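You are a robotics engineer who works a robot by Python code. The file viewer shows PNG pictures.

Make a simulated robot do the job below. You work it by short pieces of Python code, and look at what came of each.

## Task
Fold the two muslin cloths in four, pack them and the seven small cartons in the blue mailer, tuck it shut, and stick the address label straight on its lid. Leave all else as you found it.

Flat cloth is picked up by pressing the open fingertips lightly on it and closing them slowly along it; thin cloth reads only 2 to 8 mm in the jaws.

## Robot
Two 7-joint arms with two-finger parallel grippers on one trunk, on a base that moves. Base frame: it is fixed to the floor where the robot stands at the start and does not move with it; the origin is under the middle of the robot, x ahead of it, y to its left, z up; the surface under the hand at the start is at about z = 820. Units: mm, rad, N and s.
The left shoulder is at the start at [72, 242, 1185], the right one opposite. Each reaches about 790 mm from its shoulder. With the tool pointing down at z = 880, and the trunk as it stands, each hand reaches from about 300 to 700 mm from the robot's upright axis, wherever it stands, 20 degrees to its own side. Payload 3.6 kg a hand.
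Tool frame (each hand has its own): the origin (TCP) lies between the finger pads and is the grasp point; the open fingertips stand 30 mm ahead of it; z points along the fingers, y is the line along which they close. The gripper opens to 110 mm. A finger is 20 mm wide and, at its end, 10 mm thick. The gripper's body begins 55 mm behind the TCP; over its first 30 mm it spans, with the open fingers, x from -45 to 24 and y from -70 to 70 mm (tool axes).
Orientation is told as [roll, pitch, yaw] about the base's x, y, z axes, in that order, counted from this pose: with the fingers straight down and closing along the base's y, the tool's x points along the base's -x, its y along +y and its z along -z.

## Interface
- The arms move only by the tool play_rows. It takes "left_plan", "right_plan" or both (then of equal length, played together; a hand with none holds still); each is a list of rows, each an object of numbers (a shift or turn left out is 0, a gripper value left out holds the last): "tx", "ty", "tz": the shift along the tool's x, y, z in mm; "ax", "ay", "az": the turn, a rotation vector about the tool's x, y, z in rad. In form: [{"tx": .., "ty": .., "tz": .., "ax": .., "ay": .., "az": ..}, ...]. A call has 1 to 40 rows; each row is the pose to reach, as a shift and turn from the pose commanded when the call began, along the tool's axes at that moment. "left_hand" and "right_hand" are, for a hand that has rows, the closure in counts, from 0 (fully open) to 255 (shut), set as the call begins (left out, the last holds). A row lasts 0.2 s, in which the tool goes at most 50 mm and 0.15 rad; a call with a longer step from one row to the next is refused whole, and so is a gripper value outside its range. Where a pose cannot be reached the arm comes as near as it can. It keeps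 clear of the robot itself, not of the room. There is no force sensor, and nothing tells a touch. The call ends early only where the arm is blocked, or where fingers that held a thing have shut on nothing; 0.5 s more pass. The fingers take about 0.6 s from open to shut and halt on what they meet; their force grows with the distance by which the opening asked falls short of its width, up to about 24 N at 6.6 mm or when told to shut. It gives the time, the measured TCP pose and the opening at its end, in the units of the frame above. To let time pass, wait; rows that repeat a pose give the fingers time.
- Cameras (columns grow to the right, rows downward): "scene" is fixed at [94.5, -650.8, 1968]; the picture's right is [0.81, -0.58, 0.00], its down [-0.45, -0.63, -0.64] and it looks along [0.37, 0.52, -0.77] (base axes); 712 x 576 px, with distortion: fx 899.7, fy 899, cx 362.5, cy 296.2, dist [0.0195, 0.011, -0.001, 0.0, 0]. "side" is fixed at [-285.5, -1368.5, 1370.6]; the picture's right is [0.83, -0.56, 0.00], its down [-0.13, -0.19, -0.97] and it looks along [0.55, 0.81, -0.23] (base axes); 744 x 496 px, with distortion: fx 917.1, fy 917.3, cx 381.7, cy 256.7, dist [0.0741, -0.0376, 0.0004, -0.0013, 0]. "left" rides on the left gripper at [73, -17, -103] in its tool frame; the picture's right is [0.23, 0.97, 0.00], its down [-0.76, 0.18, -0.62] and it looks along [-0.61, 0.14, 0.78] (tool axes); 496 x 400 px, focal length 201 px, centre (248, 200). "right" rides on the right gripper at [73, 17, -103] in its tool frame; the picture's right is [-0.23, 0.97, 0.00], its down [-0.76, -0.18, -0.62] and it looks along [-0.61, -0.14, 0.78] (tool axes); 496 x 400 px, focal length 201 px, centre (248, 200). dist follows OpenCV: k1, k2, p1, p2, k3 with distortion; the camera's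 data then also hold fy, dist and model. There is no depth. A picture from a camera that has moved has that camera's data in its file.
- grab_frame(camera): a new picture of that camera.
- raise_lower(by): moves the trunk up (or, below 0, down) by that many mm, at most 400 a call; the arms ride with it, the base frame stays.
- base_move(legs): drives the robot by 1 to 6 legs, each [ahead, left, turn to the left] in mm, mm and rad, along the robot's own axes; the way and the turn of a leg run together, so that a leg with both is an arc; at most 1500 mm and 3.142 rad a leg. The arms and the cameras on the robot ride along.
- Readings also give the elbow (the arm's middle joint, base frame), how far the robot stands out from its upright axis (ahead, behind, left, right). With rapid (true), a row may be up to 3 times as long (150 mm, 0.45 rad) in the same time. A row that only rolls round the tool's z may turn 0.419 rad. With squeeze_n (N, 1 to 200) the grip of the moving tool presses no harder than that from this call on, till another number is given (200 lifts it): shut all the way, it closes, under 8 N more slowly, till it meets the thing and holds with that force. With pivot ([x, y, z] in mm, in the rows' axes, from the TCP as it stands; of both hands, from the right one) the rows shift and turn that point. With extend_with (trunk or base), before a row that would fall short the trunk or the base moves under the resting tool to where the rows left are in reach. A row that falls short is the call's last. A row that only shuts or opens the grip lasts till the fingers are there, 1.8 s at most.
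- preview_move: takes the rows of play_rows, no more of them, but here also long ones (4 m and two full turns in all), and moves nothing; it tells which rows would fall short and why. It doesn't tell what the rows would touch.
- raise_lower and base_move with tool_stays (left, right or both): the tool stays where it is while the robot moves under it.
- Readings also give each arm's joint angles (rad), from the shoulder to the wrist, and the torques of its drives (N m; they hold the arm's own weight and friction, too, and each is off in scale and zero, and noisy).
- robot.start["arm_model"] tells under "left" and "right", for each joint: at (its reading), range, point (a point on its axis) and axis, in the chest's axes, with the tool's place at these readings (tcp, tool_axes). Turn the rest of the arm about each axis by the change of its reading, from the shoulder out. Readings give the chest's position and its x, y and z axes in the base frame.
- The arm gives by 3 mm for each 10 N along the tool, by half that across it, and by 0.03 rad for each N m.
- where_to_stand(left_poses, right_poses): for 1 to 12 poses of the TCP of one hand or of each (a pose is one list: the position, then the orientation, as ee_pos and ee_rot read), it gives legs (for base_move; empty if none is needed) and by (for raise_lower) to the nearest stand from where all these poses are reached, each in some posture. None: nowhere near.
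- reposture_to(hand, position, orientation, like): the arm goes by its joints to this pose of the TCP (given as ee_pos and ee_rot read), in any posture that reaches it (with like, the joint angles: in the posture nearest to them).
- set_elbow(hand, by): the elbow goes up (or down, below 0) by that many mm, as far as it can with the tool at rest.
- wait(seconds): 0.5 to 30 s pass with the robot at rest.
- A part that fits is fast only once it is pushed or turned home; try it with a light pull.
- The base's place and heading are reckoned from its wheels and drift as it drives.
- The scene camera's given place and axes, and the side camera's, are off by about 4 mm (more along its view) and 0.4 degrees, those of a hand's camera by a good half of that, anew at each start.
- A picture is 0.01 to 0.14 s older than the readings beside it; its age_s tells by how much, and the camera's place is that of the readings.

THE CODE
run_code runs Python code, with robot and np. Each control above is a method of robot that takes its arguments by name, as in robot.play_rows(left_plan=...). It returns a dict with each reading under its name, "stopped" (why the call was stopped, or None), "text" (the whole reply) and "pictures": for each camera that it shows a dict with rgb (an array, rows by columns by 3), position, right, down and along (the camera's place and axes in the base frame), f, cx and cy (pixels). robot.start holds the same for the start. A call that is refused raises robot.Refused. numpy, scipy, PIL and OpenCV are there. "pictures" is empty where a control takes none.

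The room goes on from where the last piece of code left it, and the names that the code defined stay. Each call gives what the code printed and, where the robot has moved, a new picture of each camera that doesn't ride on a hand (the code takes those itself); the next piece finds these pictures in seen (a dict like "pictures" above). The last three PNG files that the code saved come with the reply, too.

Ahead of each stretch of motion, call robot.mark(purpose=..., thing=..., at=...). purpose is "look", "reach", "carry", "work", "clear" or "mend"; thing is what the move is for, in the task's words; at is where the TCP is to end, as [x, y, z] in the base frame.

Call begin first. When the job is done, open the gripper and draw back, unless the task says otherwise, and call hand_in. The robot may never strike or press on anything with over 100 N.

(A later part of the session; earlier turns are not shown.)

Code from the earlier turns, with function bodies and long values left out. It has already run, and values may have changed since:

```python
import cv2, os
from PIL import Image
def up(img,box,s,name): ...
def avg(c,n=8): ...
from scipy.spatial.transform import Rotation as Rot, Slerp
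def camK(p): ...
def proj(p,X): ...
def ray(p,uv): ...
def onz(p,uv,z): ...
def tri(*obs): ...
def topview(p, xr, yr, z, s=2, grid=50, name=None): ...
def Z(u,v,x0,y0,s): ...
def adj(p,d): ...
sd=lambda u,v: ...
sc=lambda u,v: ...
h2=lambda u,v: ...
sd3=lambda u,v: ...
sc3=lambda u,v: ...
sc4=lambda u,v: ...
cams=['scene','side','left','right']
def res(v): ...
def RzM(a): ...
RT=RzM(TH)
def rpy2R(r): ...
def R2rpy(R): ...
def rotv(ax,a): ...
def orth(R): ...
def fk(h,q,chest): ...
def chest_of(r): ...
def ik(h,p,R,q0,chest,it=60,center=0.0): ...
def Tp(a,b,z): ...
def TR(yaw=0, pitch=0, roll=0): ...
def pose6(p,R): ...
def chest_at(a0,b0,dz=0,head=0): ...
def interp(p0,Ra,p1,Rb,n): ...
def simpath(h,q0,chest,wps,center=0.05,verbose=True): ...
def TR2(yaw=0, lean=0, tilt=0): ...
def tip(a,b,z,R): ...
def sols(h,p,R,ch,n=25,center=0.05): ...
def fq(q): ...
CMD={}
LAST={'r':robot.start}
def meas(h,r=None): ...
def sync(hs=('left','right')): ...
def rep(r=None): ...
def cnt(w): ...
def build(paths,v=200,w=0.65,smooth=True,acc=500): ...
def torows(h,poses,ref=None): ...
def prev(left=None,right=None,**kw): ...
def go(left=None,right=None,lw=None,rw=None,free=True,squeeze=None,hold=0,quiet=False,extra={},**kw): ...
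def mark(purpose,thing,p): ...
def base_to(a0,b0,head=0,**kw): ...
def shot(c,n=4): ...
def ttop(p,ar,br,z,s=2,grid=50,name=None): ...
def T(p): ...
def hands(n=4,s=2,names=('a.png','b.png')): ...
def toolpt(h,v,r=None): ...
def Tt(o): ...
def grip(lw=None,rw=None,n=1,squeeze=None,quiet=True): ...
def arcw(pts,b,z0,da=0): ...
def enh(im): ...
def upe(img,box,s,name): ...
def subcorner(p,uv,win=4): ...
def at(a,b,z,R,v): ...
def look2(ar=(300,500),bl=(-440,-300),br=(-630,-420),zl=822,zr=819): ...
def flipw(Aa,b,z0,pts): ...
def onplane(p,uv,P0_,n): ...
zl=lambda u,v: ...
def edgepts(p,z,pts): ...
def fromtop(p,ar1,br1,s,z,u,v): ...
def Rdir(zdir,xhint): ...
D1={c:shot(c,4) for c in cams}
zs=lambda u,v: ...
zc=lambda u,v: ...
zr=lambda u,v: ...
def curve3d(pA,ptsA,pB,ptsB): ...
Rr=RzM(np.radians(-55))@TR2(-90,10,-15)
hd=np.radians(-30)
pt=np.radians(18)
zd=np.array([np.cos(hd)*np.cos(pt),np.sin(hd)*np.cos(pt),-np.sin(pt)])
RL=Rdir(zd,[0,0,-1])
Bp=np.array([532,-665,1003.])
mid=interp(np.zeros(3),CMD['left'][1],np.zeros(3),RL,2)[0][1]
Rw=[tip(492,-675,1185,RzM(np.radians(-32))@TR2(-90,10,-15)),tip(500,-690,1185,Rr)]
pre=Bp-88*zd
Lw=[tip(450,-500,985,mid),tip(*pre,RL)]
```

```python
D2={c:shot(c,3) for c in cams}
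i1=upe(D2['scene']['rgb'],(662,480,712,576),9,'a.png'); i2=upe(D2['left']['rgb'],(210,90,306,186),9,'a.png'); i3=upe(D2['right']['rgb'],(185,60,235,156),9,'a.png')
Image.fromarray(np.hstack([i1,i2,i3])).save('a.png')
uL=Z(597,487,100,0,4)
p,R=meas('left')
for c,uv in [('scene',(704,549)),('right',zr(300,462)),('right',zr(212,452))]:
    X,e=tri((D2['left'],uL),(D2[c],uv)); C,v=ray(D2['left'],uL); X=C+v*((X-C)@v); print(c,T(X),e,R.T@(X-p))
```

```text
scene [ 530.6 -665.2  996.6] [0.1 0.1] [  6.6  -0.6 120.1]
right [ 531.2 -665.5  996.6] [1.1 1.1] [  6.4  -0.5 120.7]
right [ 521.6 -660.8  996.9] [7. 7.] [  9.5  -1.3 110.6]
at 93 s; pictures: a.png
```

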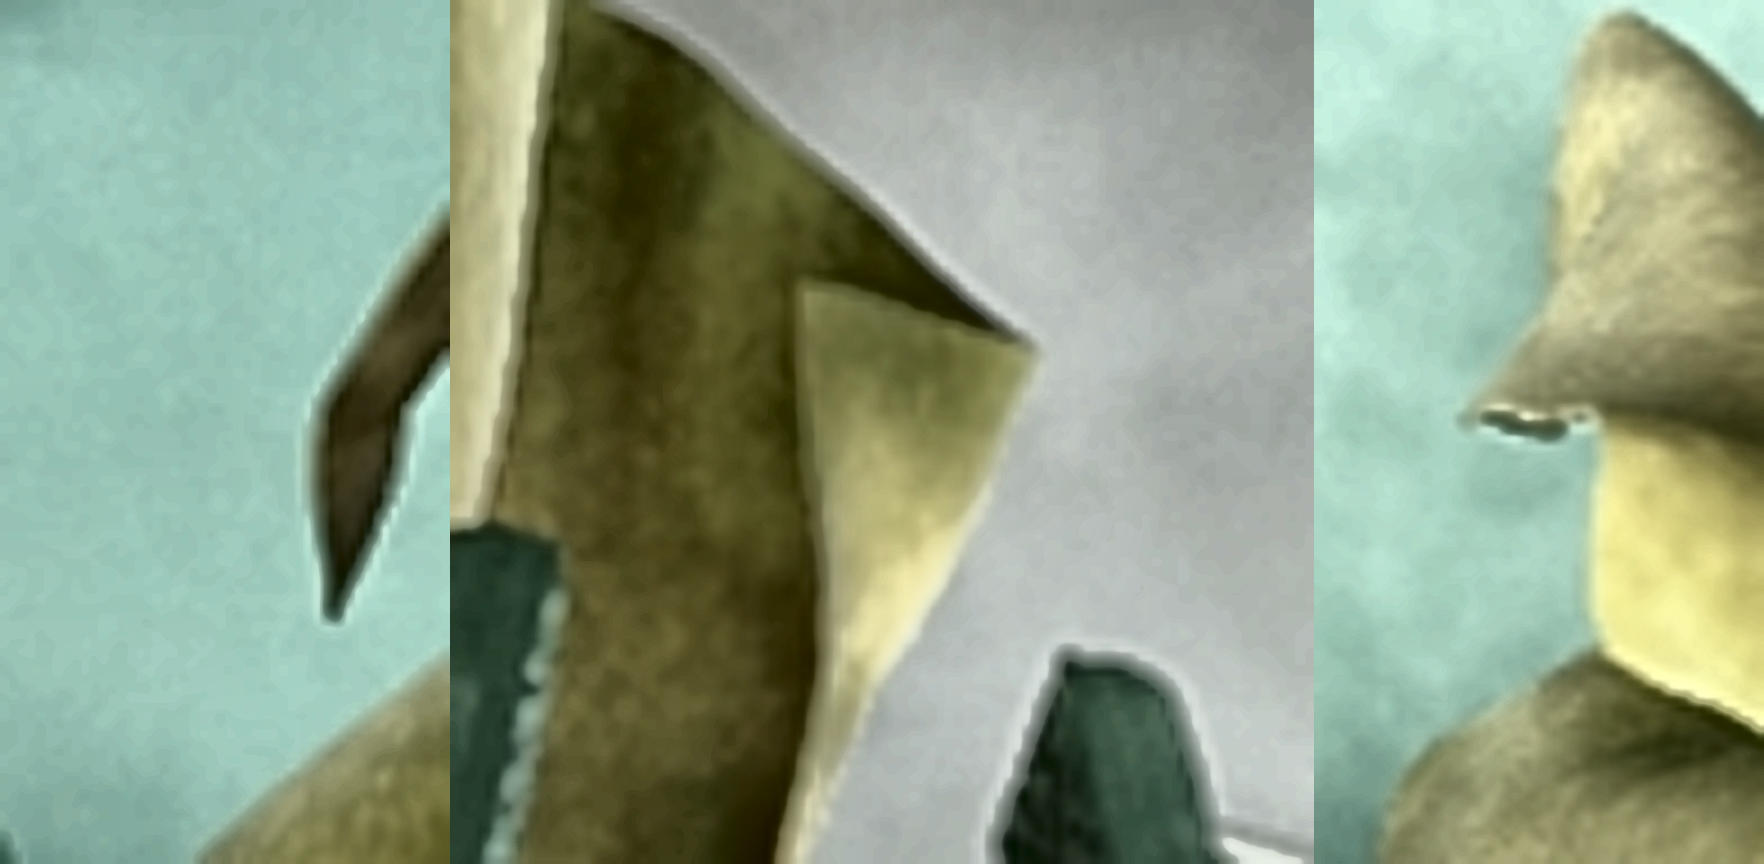

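```python
def ymask(im):
    h=cv2.cvtColor(im,cv2.COLOR_RGB2HSV); return ((h[...,0]>18)&(h[...,0]<36)&(h[...,1]>75)).astype(np.uint8)
aa,bb=np.meshgrid(np.arange(600,380,-1.),np.arange(-560,-790,-1.),indexing='ij')
outs=[]
for z in [980,1010,1040]:
    X=(np.c_[aa.ravel(),bb.ravel(),np.full(aa.size,z)])@RT.T; im=np.zeros(aa.shape+(3,),np.uint8)
    for k,c in enumerate(['left','side','right']):
        m=ymask(D2[c]['rgb']); uv=proj(D2[c],X).astype(np.float32)
        im[...,k]=cv2.remap(m*255,uv[:,0].reshape(aa.shape),uv[:,1].reshape(aa.shape),cv2.INTER_NEAREST)
    im=cv2.resize(im,None,fx=2.4,fy=2.4,interpolation=cv2.INTER_NEAREST)
    pf=p+R@np.array([-2,4,116.])
    def px(v): q=T(pf+R@np.array(v,float)); return (int((-560-q[1])*2.4),int((600-q[0])*2.4))
    cv2.polylines(im,[np.array([px([0,-70,-85]),px([0,-70,-55]),px([0,-34,-55]),px([0,-30,30]),px([0,-20,30]),px([0,-20,-55]),px([0,20,-55]),px([0,20,30]),px([0,30,30]),px([0,34,-55]),px([0,70,-55]),px([0,70,-85])])],False,(128,128,128),2)
    outs.append(im)
Image.fromarray(np.hstack(outs)).save('a.png')
```

```text
at 93 s; pictures: a.png
```

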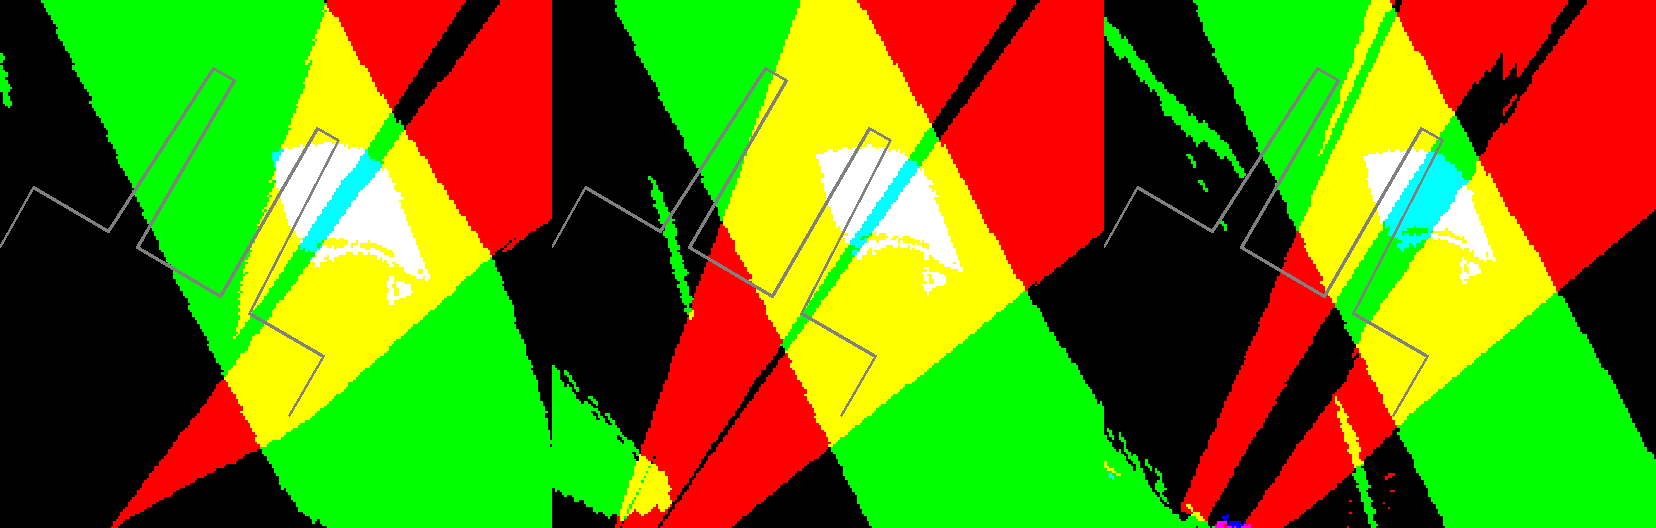

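```python
hd=np.radians(-42); zd=np.array([np.cos(hd)*np.cos(pt),np.sin(hd)*np.cos(pt),-np.sin(pt)])
RL=Rdir(zd,[0,0,-1]); Bw=Tp(531,-665.3,996.6)
pg=Bw-RL@np.array([8,-4,9.])
Lw=[(pg-55*RL[:,2],RL),(pg,RL)]
if prev(Lw):
    go(Lw,v=[110,70])
    D3={c:shot(c,3) for c in cams}
    up(D3['left']['rgb'],(120,40,400,260),4,'a.png'); up(D3['scene']['rgb'],(600,470,712,576),8,'b.png'); upe(D3['right']['rgb'],(165,50,285,190),8,'c.png');
```

```text
rows 5 | every row is in reach
t 95.4 stopped: None
left  tcp [ 531.2 -658.2 1007.6] tip [ 552.4 -677.2  998.4] w 39.6 q  1.66  0.25 -1.91  1.94  0.28 -1.11  2.03 elbow [ 410.  -264.  1157.8] dev [2.  0.1 0.6] [ 0.  -0.1  0.2]
right tcp [ 491.9 -687.1 1213.6] tip [ 500.6 -690.3 1185.1] w 2.4 q  2.41  0.53 -1.73  1.82 -1.93  2.00 -0.06 elbow [ 324.8 -931.8 1363. ] dev [ 0.2 -0.1 -0.2] [ 0.  -0.   0.1]
at 97 s; pictures: scene, side, a.png, b.png, c.png
```

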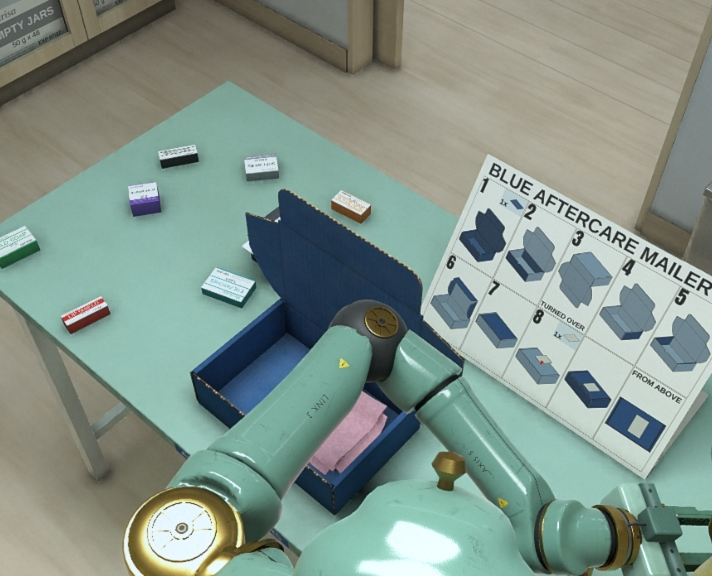

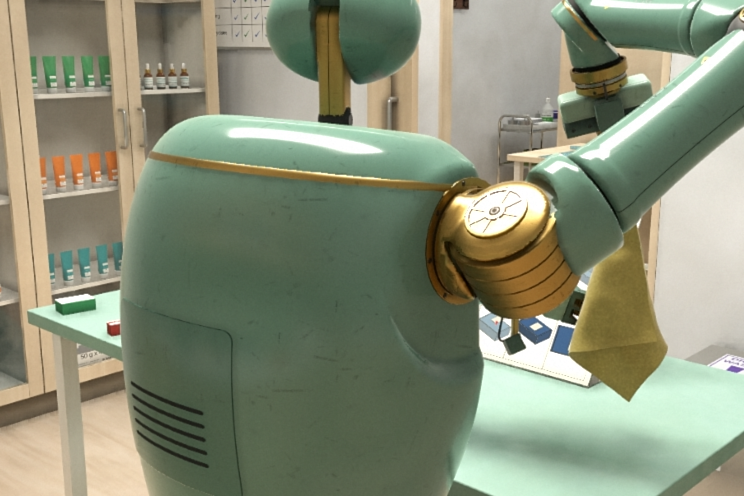

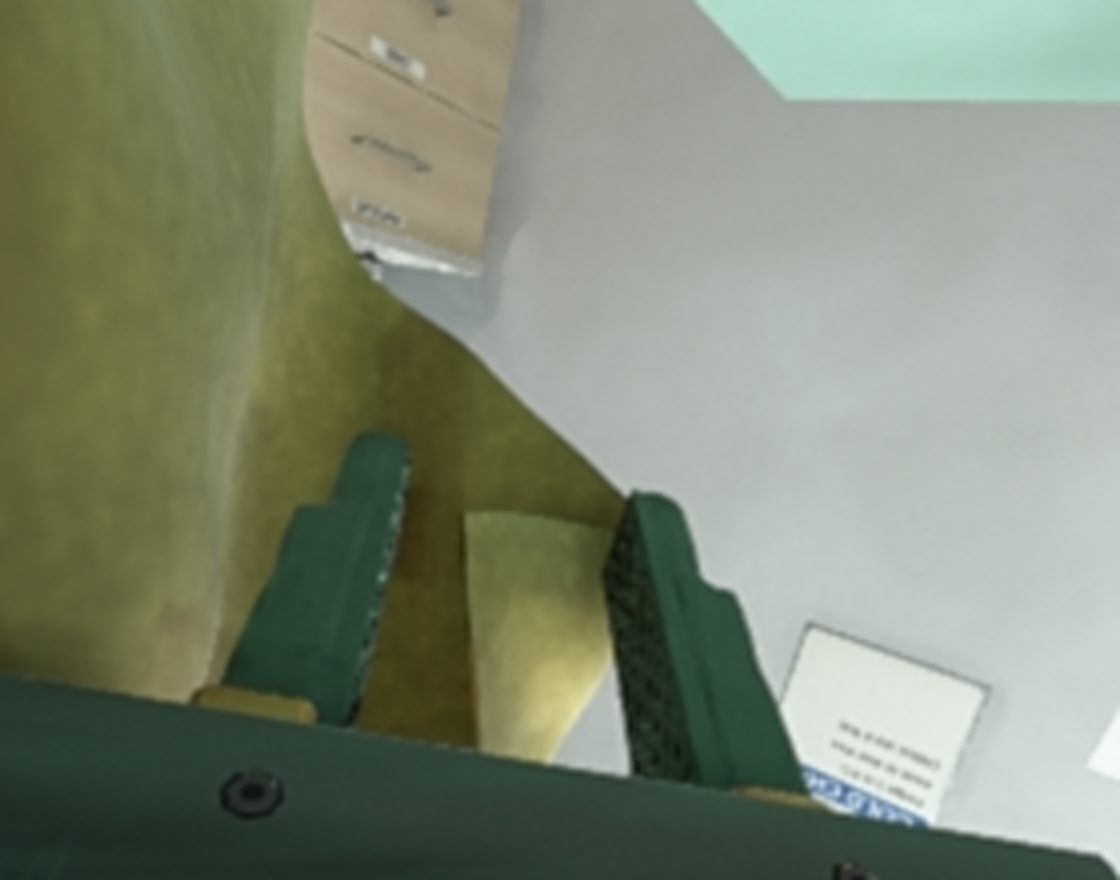

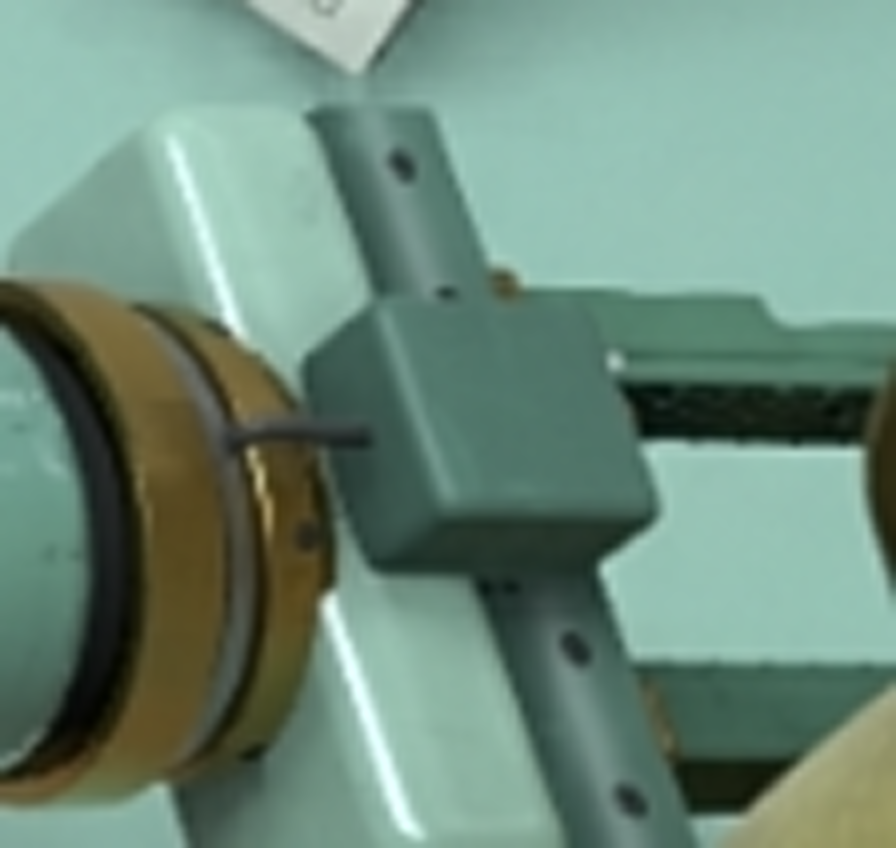

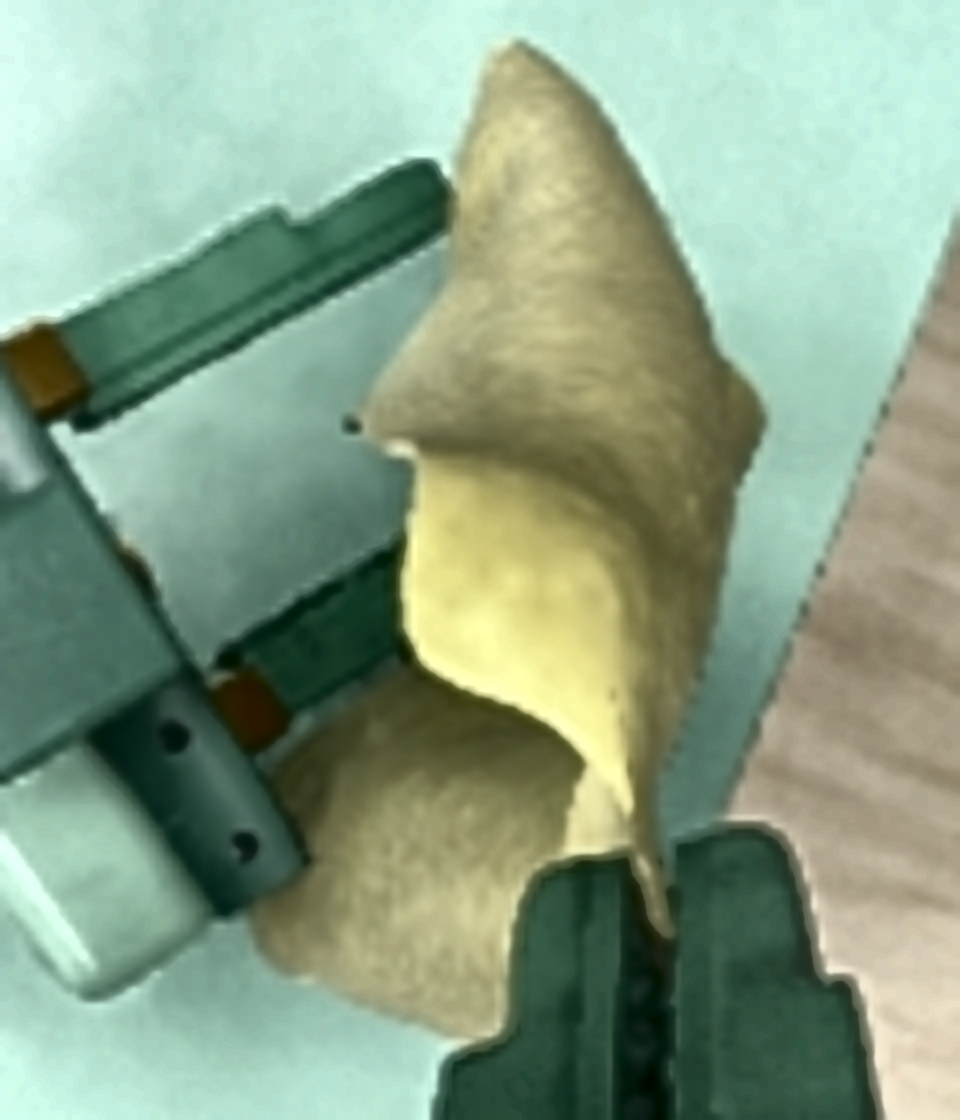

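```python
def sl(Ra,Rb,f): return Rot.from_rotvec(f*Rot.from_matrix(orth(Rb@Ra.T)).as_rotvec()).as_matrix()@Ra
RLf=TR2(-90,-5,-5); RRf=TR2(-90,25,-5)
Lw=[tip(520,-590,1012,sl(CMD['left'][1],RLf,.33)),tip(465,-492,1066,sl(CMD['left'][1],RLf,.68)),tip(400,-445,1105,RLf)]
Rw=[tip(478,-678,1182,sl(CMD['right'][1],RRf,.33)),tip(440,-664,1165,sl(CMD['right'][1],RRf,.68)),tip(402,-651,1090,RRf)]
Bb=build({'left':Lw,'right':Rw},v=130)
print(np.round([np.linalg.norm((a[0]+30*a[1][:,2])-(b[0]+30*b[1][:,2])) for a,b in zip(Bb['left'],Bb['right'])]))
ok=prev(Lw,Rw,v=130)
grip(lw=0)
if ok and LAST['r']['left_gripper_width']>.3:
    mark('work','yellow muslin cloth',Lw[-1][0])
    go(Lw,Rw,v=130)
D4={c:shot(c,3) for c in cams}
up(D4['left']['rgb'],(60,0,440,260),3,'a.png'); up(D4['right']['rgb'],(60,0,440,260),3,'b.png'); up(D4['side']['rgb'],(440,240,680,470),4,'c.png');
```

```text
[195. 195. 195. 196. 197. 197. 197. 199. 200. 200. 201. 204. 207.]
rows 13 | every row is in reach
t 97.3 w 2.0 2.4 None
t 101.0 stopped: None
left  tcp [ 396.7 -441.4 1134.3] tip [ 399.3 -444.2 1104.5] w 2.0 q  2.61  0.60 -2.05  2.19  2.55 -1.38  0.14 elbow [ 282.3 -159.5 1388.9] dev [-0.7  0.9 -0.5] [-0.3 -0.  -0.1]
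right tcp [ 399.7 -663.2 1115.9] tip [ 401.9 -650.4 1088.8] w 2.4 q  2.00  0.89 -1.50  2.28 -1.68  1.45 -0.59 elbow [  314.2 -1021.8  1248.9] dev [ 0.   0.5 -1.2] [ 0.2  0.2 -0.1]
at 103 s; pictures: scene, side, a.png, b.png, c.png
```

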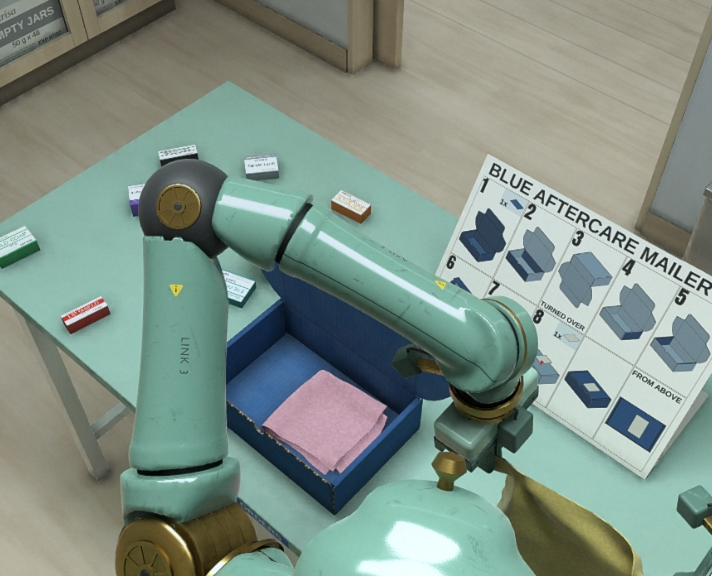

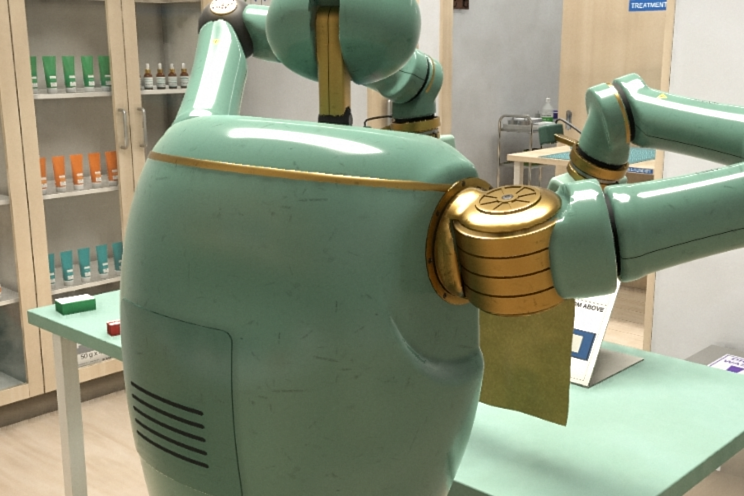

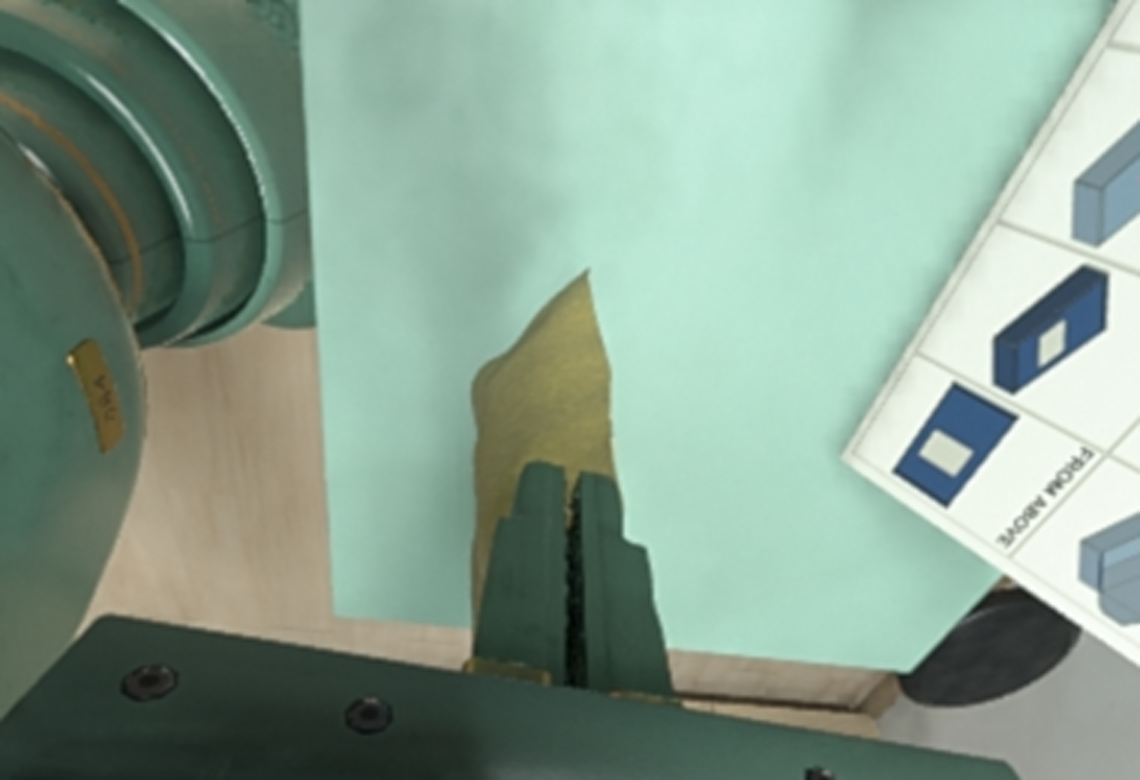

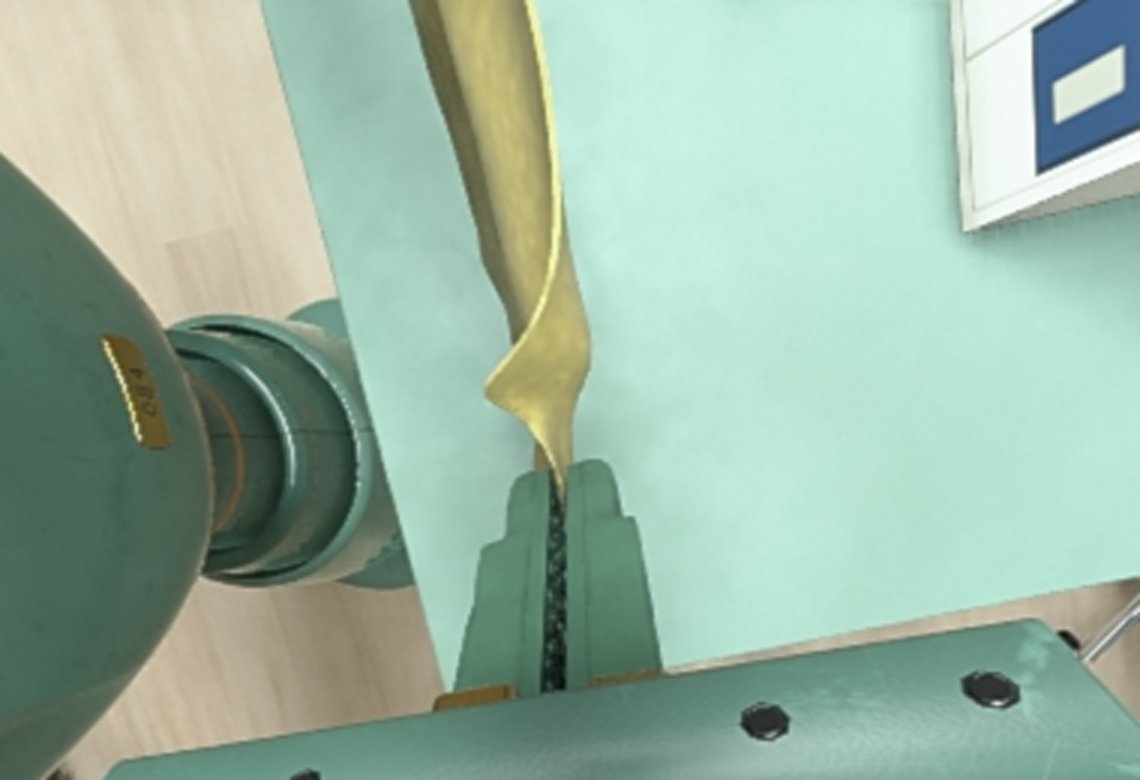

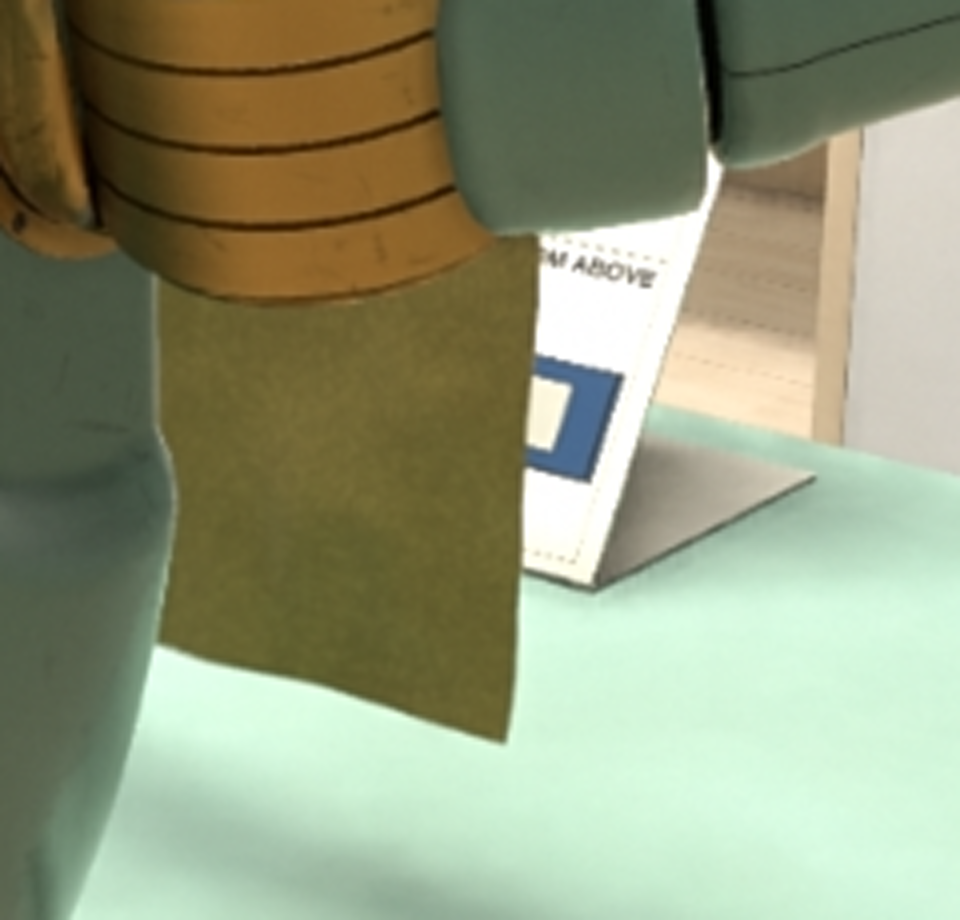

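```python
ea=RT[:,0]; eb=RT[:,1]; ez=RT[:,2]
D4={c:shot(c,3) for c in cams}
zs=lambda u,v:Z(u,v,440,240,4)
for a_ in [390,405,420]: print(a_,[T(onplane(D4['side'],zs(*x),Tp(a_,0,0),ea)) for x in [(507,743),(320,686),(160,645),(538,240)]])
for z in [860,875]: print([T(onz(D4['left'],Z(*x,60,0,3),z)) for x in [(589,269),(473,382)]])
up(D4['scene']['rgb'],(470,430,712,576),5,'a.png');
```

```text
390 [array([ 390. , -690. ,  884.1]), array([ 390. , -617.5,  882.9]), array([ 390. , -550.6,  878.9]), array([ 390. , -692.9, 1053.7])]
405 [array([ 405. , -681.1,  876.7]), array([ 405. , -607.5,  875.4]), array([ 405. , -539.5,  871.4]), array([ 405. , -684. , 1048.9])]
420 [array([ 420. , -672.1,  869.2]), array([ 420. , -597.5,  867.9]), array([ 420. , -528.5,  863.8]), array([ 420. , -675.1, 1044. ])]
[array([ 432.1, -453.5,  860. ]), array([ 377.2, -531.2,  860. ])]
[array([ 429.6, -449.7,  875. ]), array([ 377. , -524.1,  875. ])]
at 103 s; pictures: a.png
```

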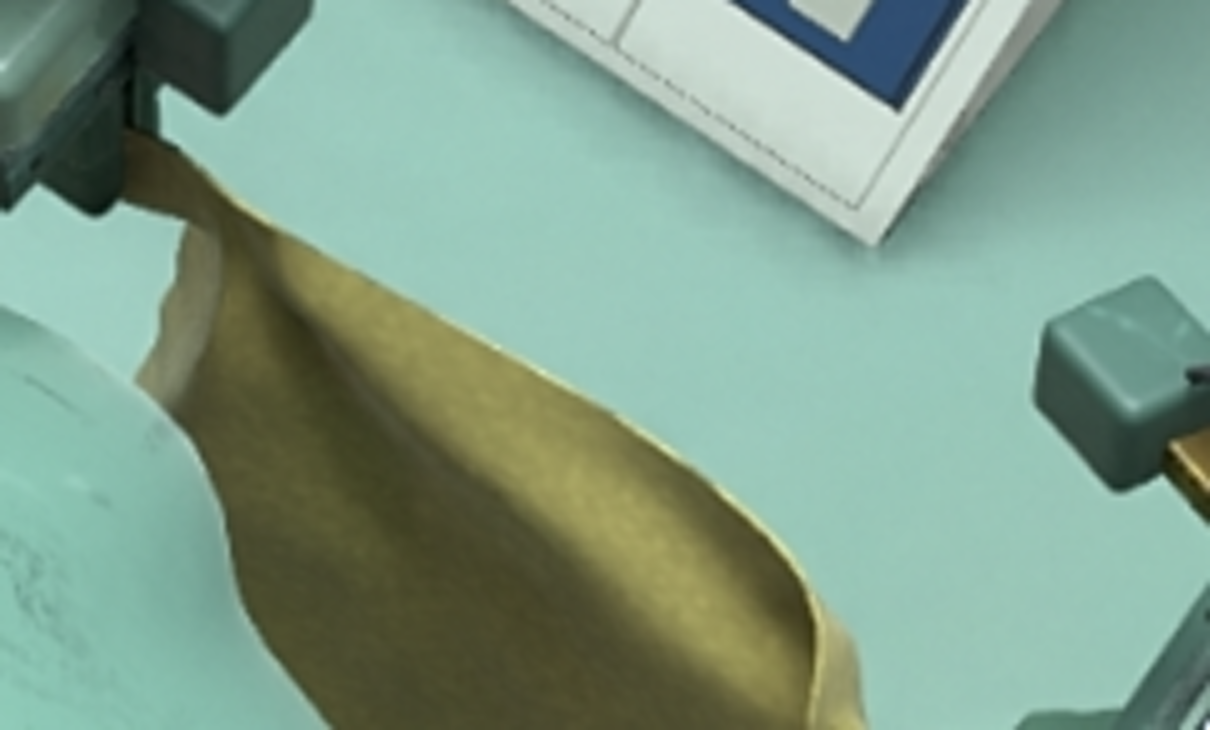

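```python
RLf=TR2(-90,4,0); RRf=TR2(-90,25,0)
pts=[(368,1066),(385,1041),(428,1010),(478,966),(515,926)]
Lw=[tip(a,-437,z,RLf) for a,z in pts]; Rw=[tip(a+2,-651,z-17,RRf) for a,z in pts]
if prev(Lw,Rw):
    mark('work','yellow muslin cloth',Lw[-1][0])
    go(Lw,Rw,v=[110,100,110,110,100])
    D5={c:shot(c,4) for c in cams}
    i1=up(D5['left']['rgb'],(60,0,400,260),2.4,'a.png'); i2=up(D5['right']['rgb'],(60,0,400,260),2.4,'a.png'); Image.fromarray(np.hstack([i1,i2])).save('a.png')
    i1=ttop(D5['left'],(330,560),(-560,-390),819,s=3.5); i2=ttop(D5['right'],(330,560),(-720,-490),816,s=3.5); Image.fromarray(np.hstack([i1,i2])).save('b.png')
    up(D5['side']['rgb'],(460,320,680,480),5,'c.png');
```

```text
rows 8 | every row is in reach
t 105.9 stopped: None
left  tcp [ 515.4 -438.4  954.9] tip [ 515.4 -436.3  925. ] w 2.0 q  2.05  0.38 -2.15  1.72  2.20 -1.37  0.00 elbow [ 388.8 -222.5 1269.9] dev [ 0.4  0.7 -1. ] [-0.1  0.  -0.3]
right tcp [ 517.8 -664.8  937.1] tip [ 517.9 -652.3  909.8] w 2.4 q  1.64  0.71 -1.71  1.78 -1.77  1.20 -0.91 elbow [ 356.6 -980.3 1162. ] dev [ 0.8 -1.1  0.9] [-0.3 -0.3  0.1]
at 106 s; pictures: scene, side, a.png, b.png, c.png
```

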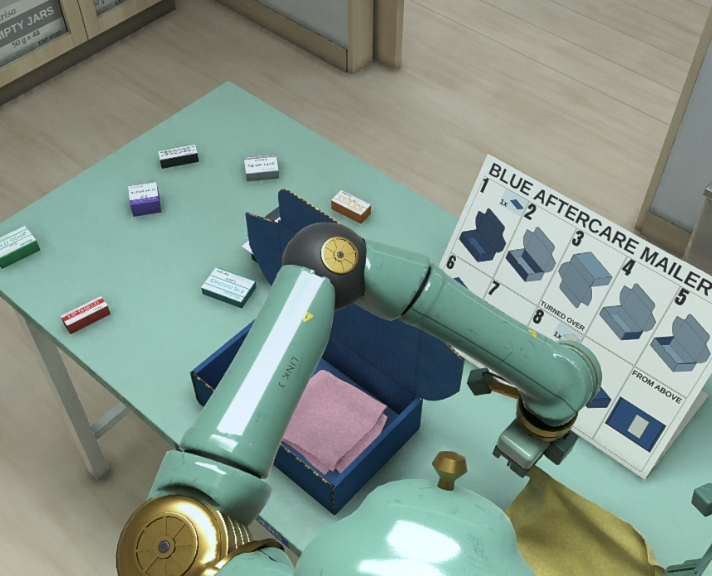

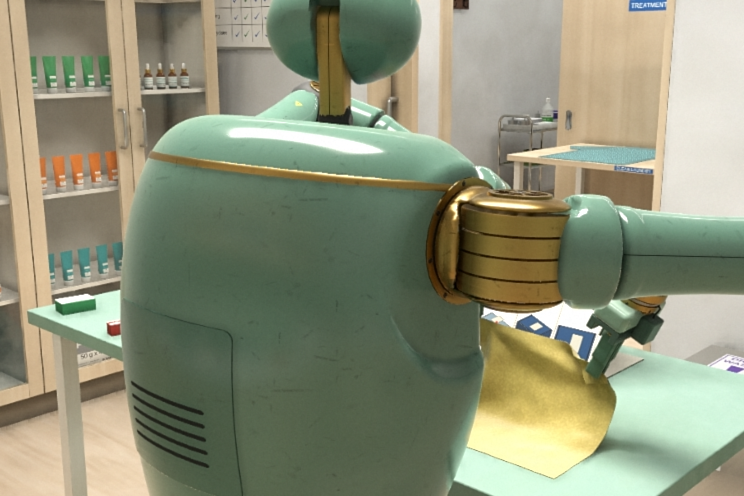

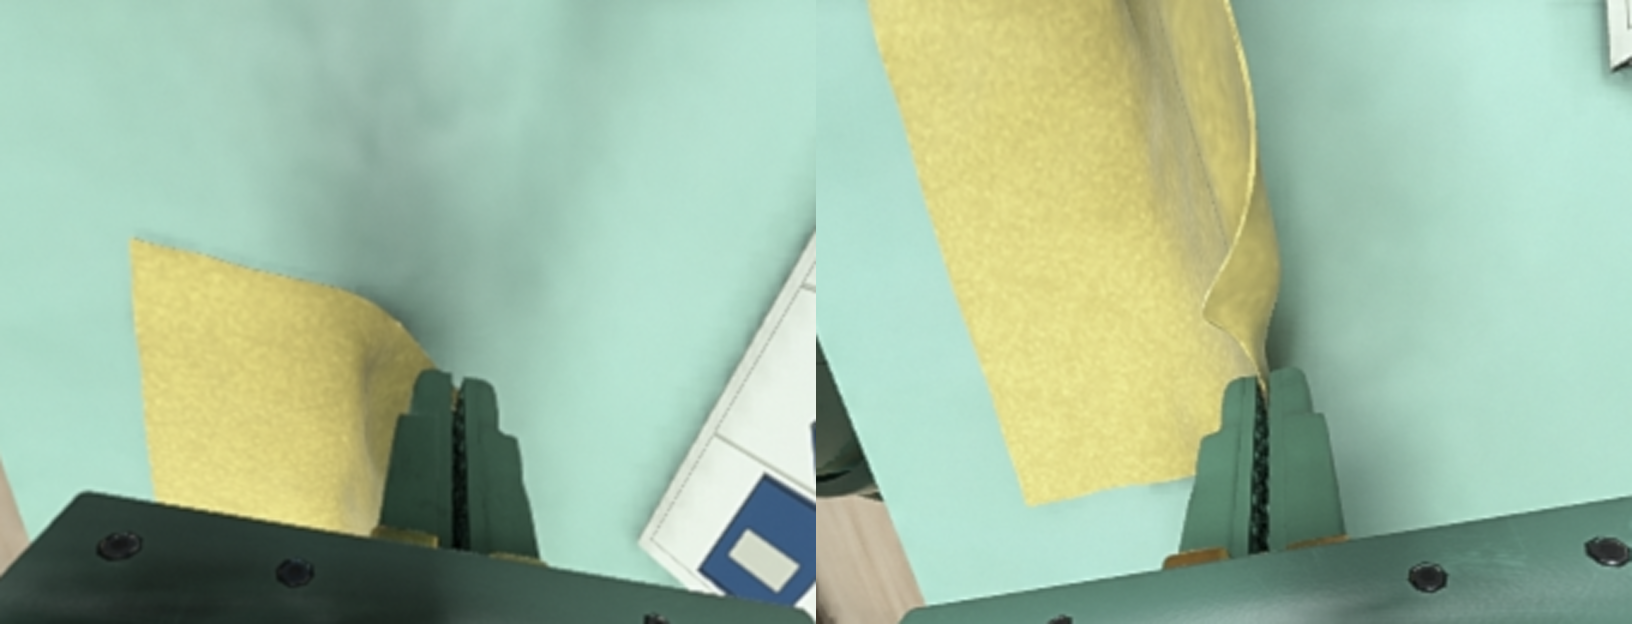

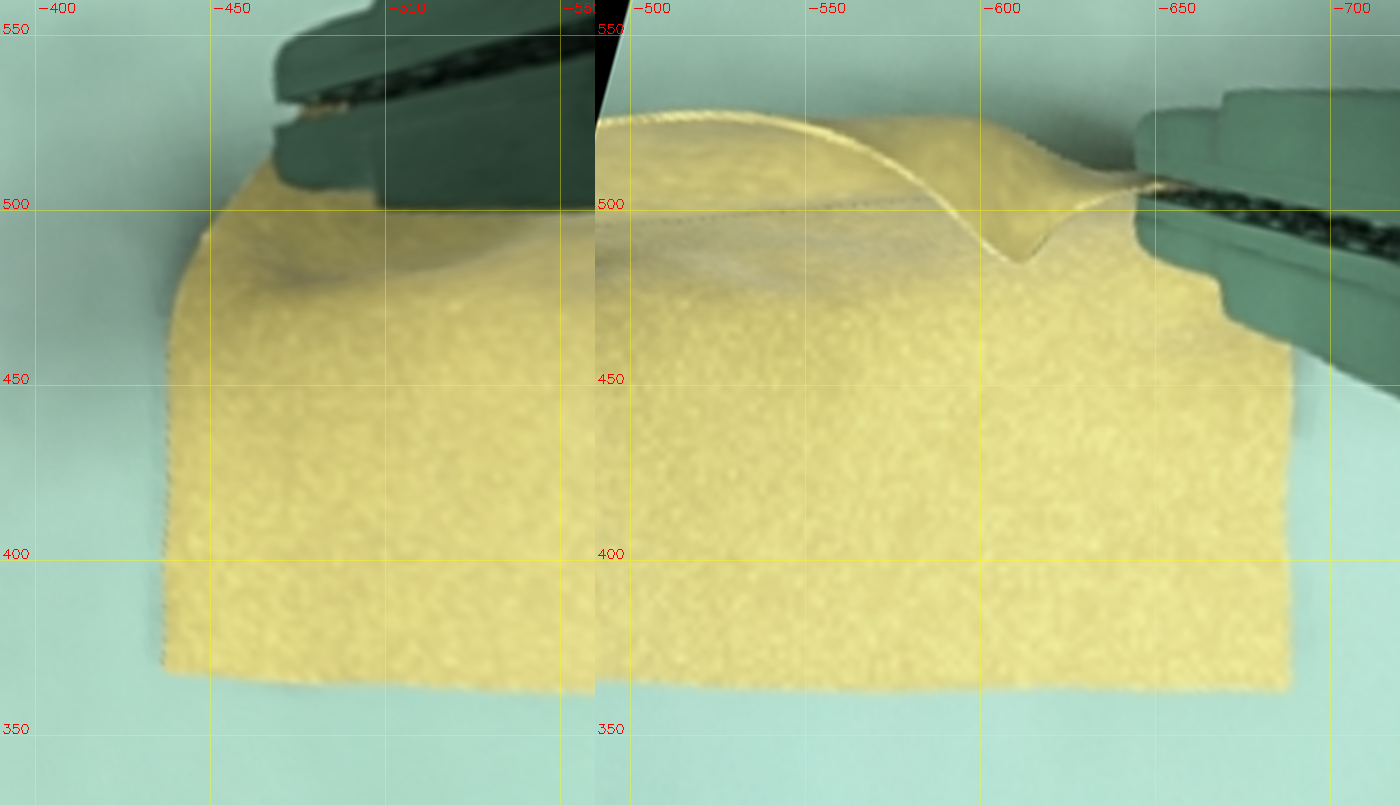

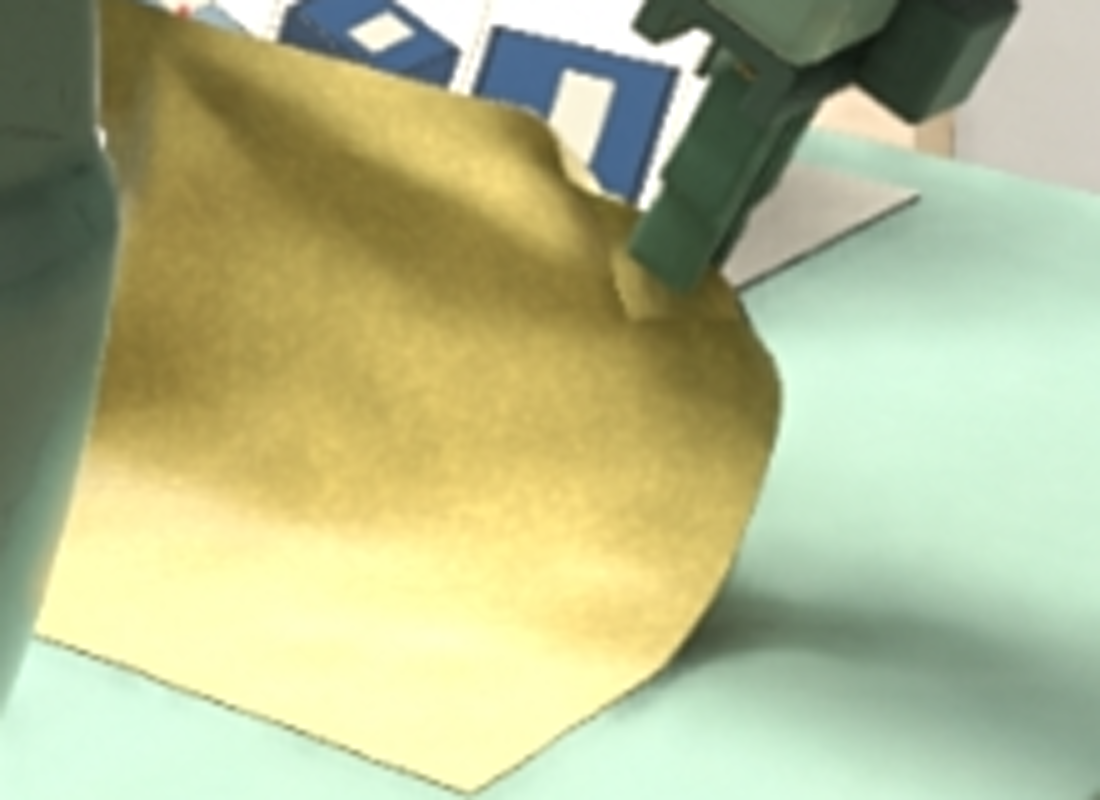

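```python
Lw=[tip(a,-438,z,TR2(-90,2,t)) for a,z,t in [(483,917,-8),(440,890,-20),(408,860,-30),(389,837,-36)]]
Rw=[tip(a,-651,z,TR2(-90,25,t)) for a,z,t in [(487,900,-6),(448,877,-13),(418,854,-18),(398,835,-21)]]
if prev(Lw,Rw):
    go(Lw,Rw,v=[110,110,90,70])
    D6={c:shot(c,4) for c in cams}
    def show2(D,ar=(330,560)):
        i1=upe(D['left']['rgb'],(100,40,400,260),2.8,'a.png'); i2=upe(D['right']['rgb'],(100,0,400,220),2.8,'a.png'); Image.fromarray(np.hstack([i1,i2])).save('a.png')
        i1=ttop(D['left'],ar,(-560,-390),821,s=3.5); i2=ttop(D['right'],ar,(-720,-490),818,s=3.5); Image.fromarray(np.hstack([i1,i2])).save('b.png')
        up(D['side']['rgb'],(460,370,660,490),6,'c.png');
    show2(D6)
```

```text
rows 7 | every row is in reach
t 108.3 stopped: None
left  tcp [ 371.3 -439.6  861.5] tip [ 388.9 -438.3  837.2] w 2.0 q  1.64  0.34 -2.29  2.42  1.13 -1.98  1.42 elbow [ 401.5 -230.2 1145. ] dev [-0.  -0.6  0.2] [0.3 0.  0.3]
right tcp [ 389.9 -663.5  861.8] tip [ 399.6 -650.7  836.5] w 2.4 q  1.22  0.90 -1.71  2.36 -2.86  1.15 -0.30 elbow [  290.4 -1026.7  1078.9] dev [1.7 0.2 1.4] [ 0.3  0.2 -0.1]
at 108 s; pictures: scene, side, a.png, b.png, c.png
```

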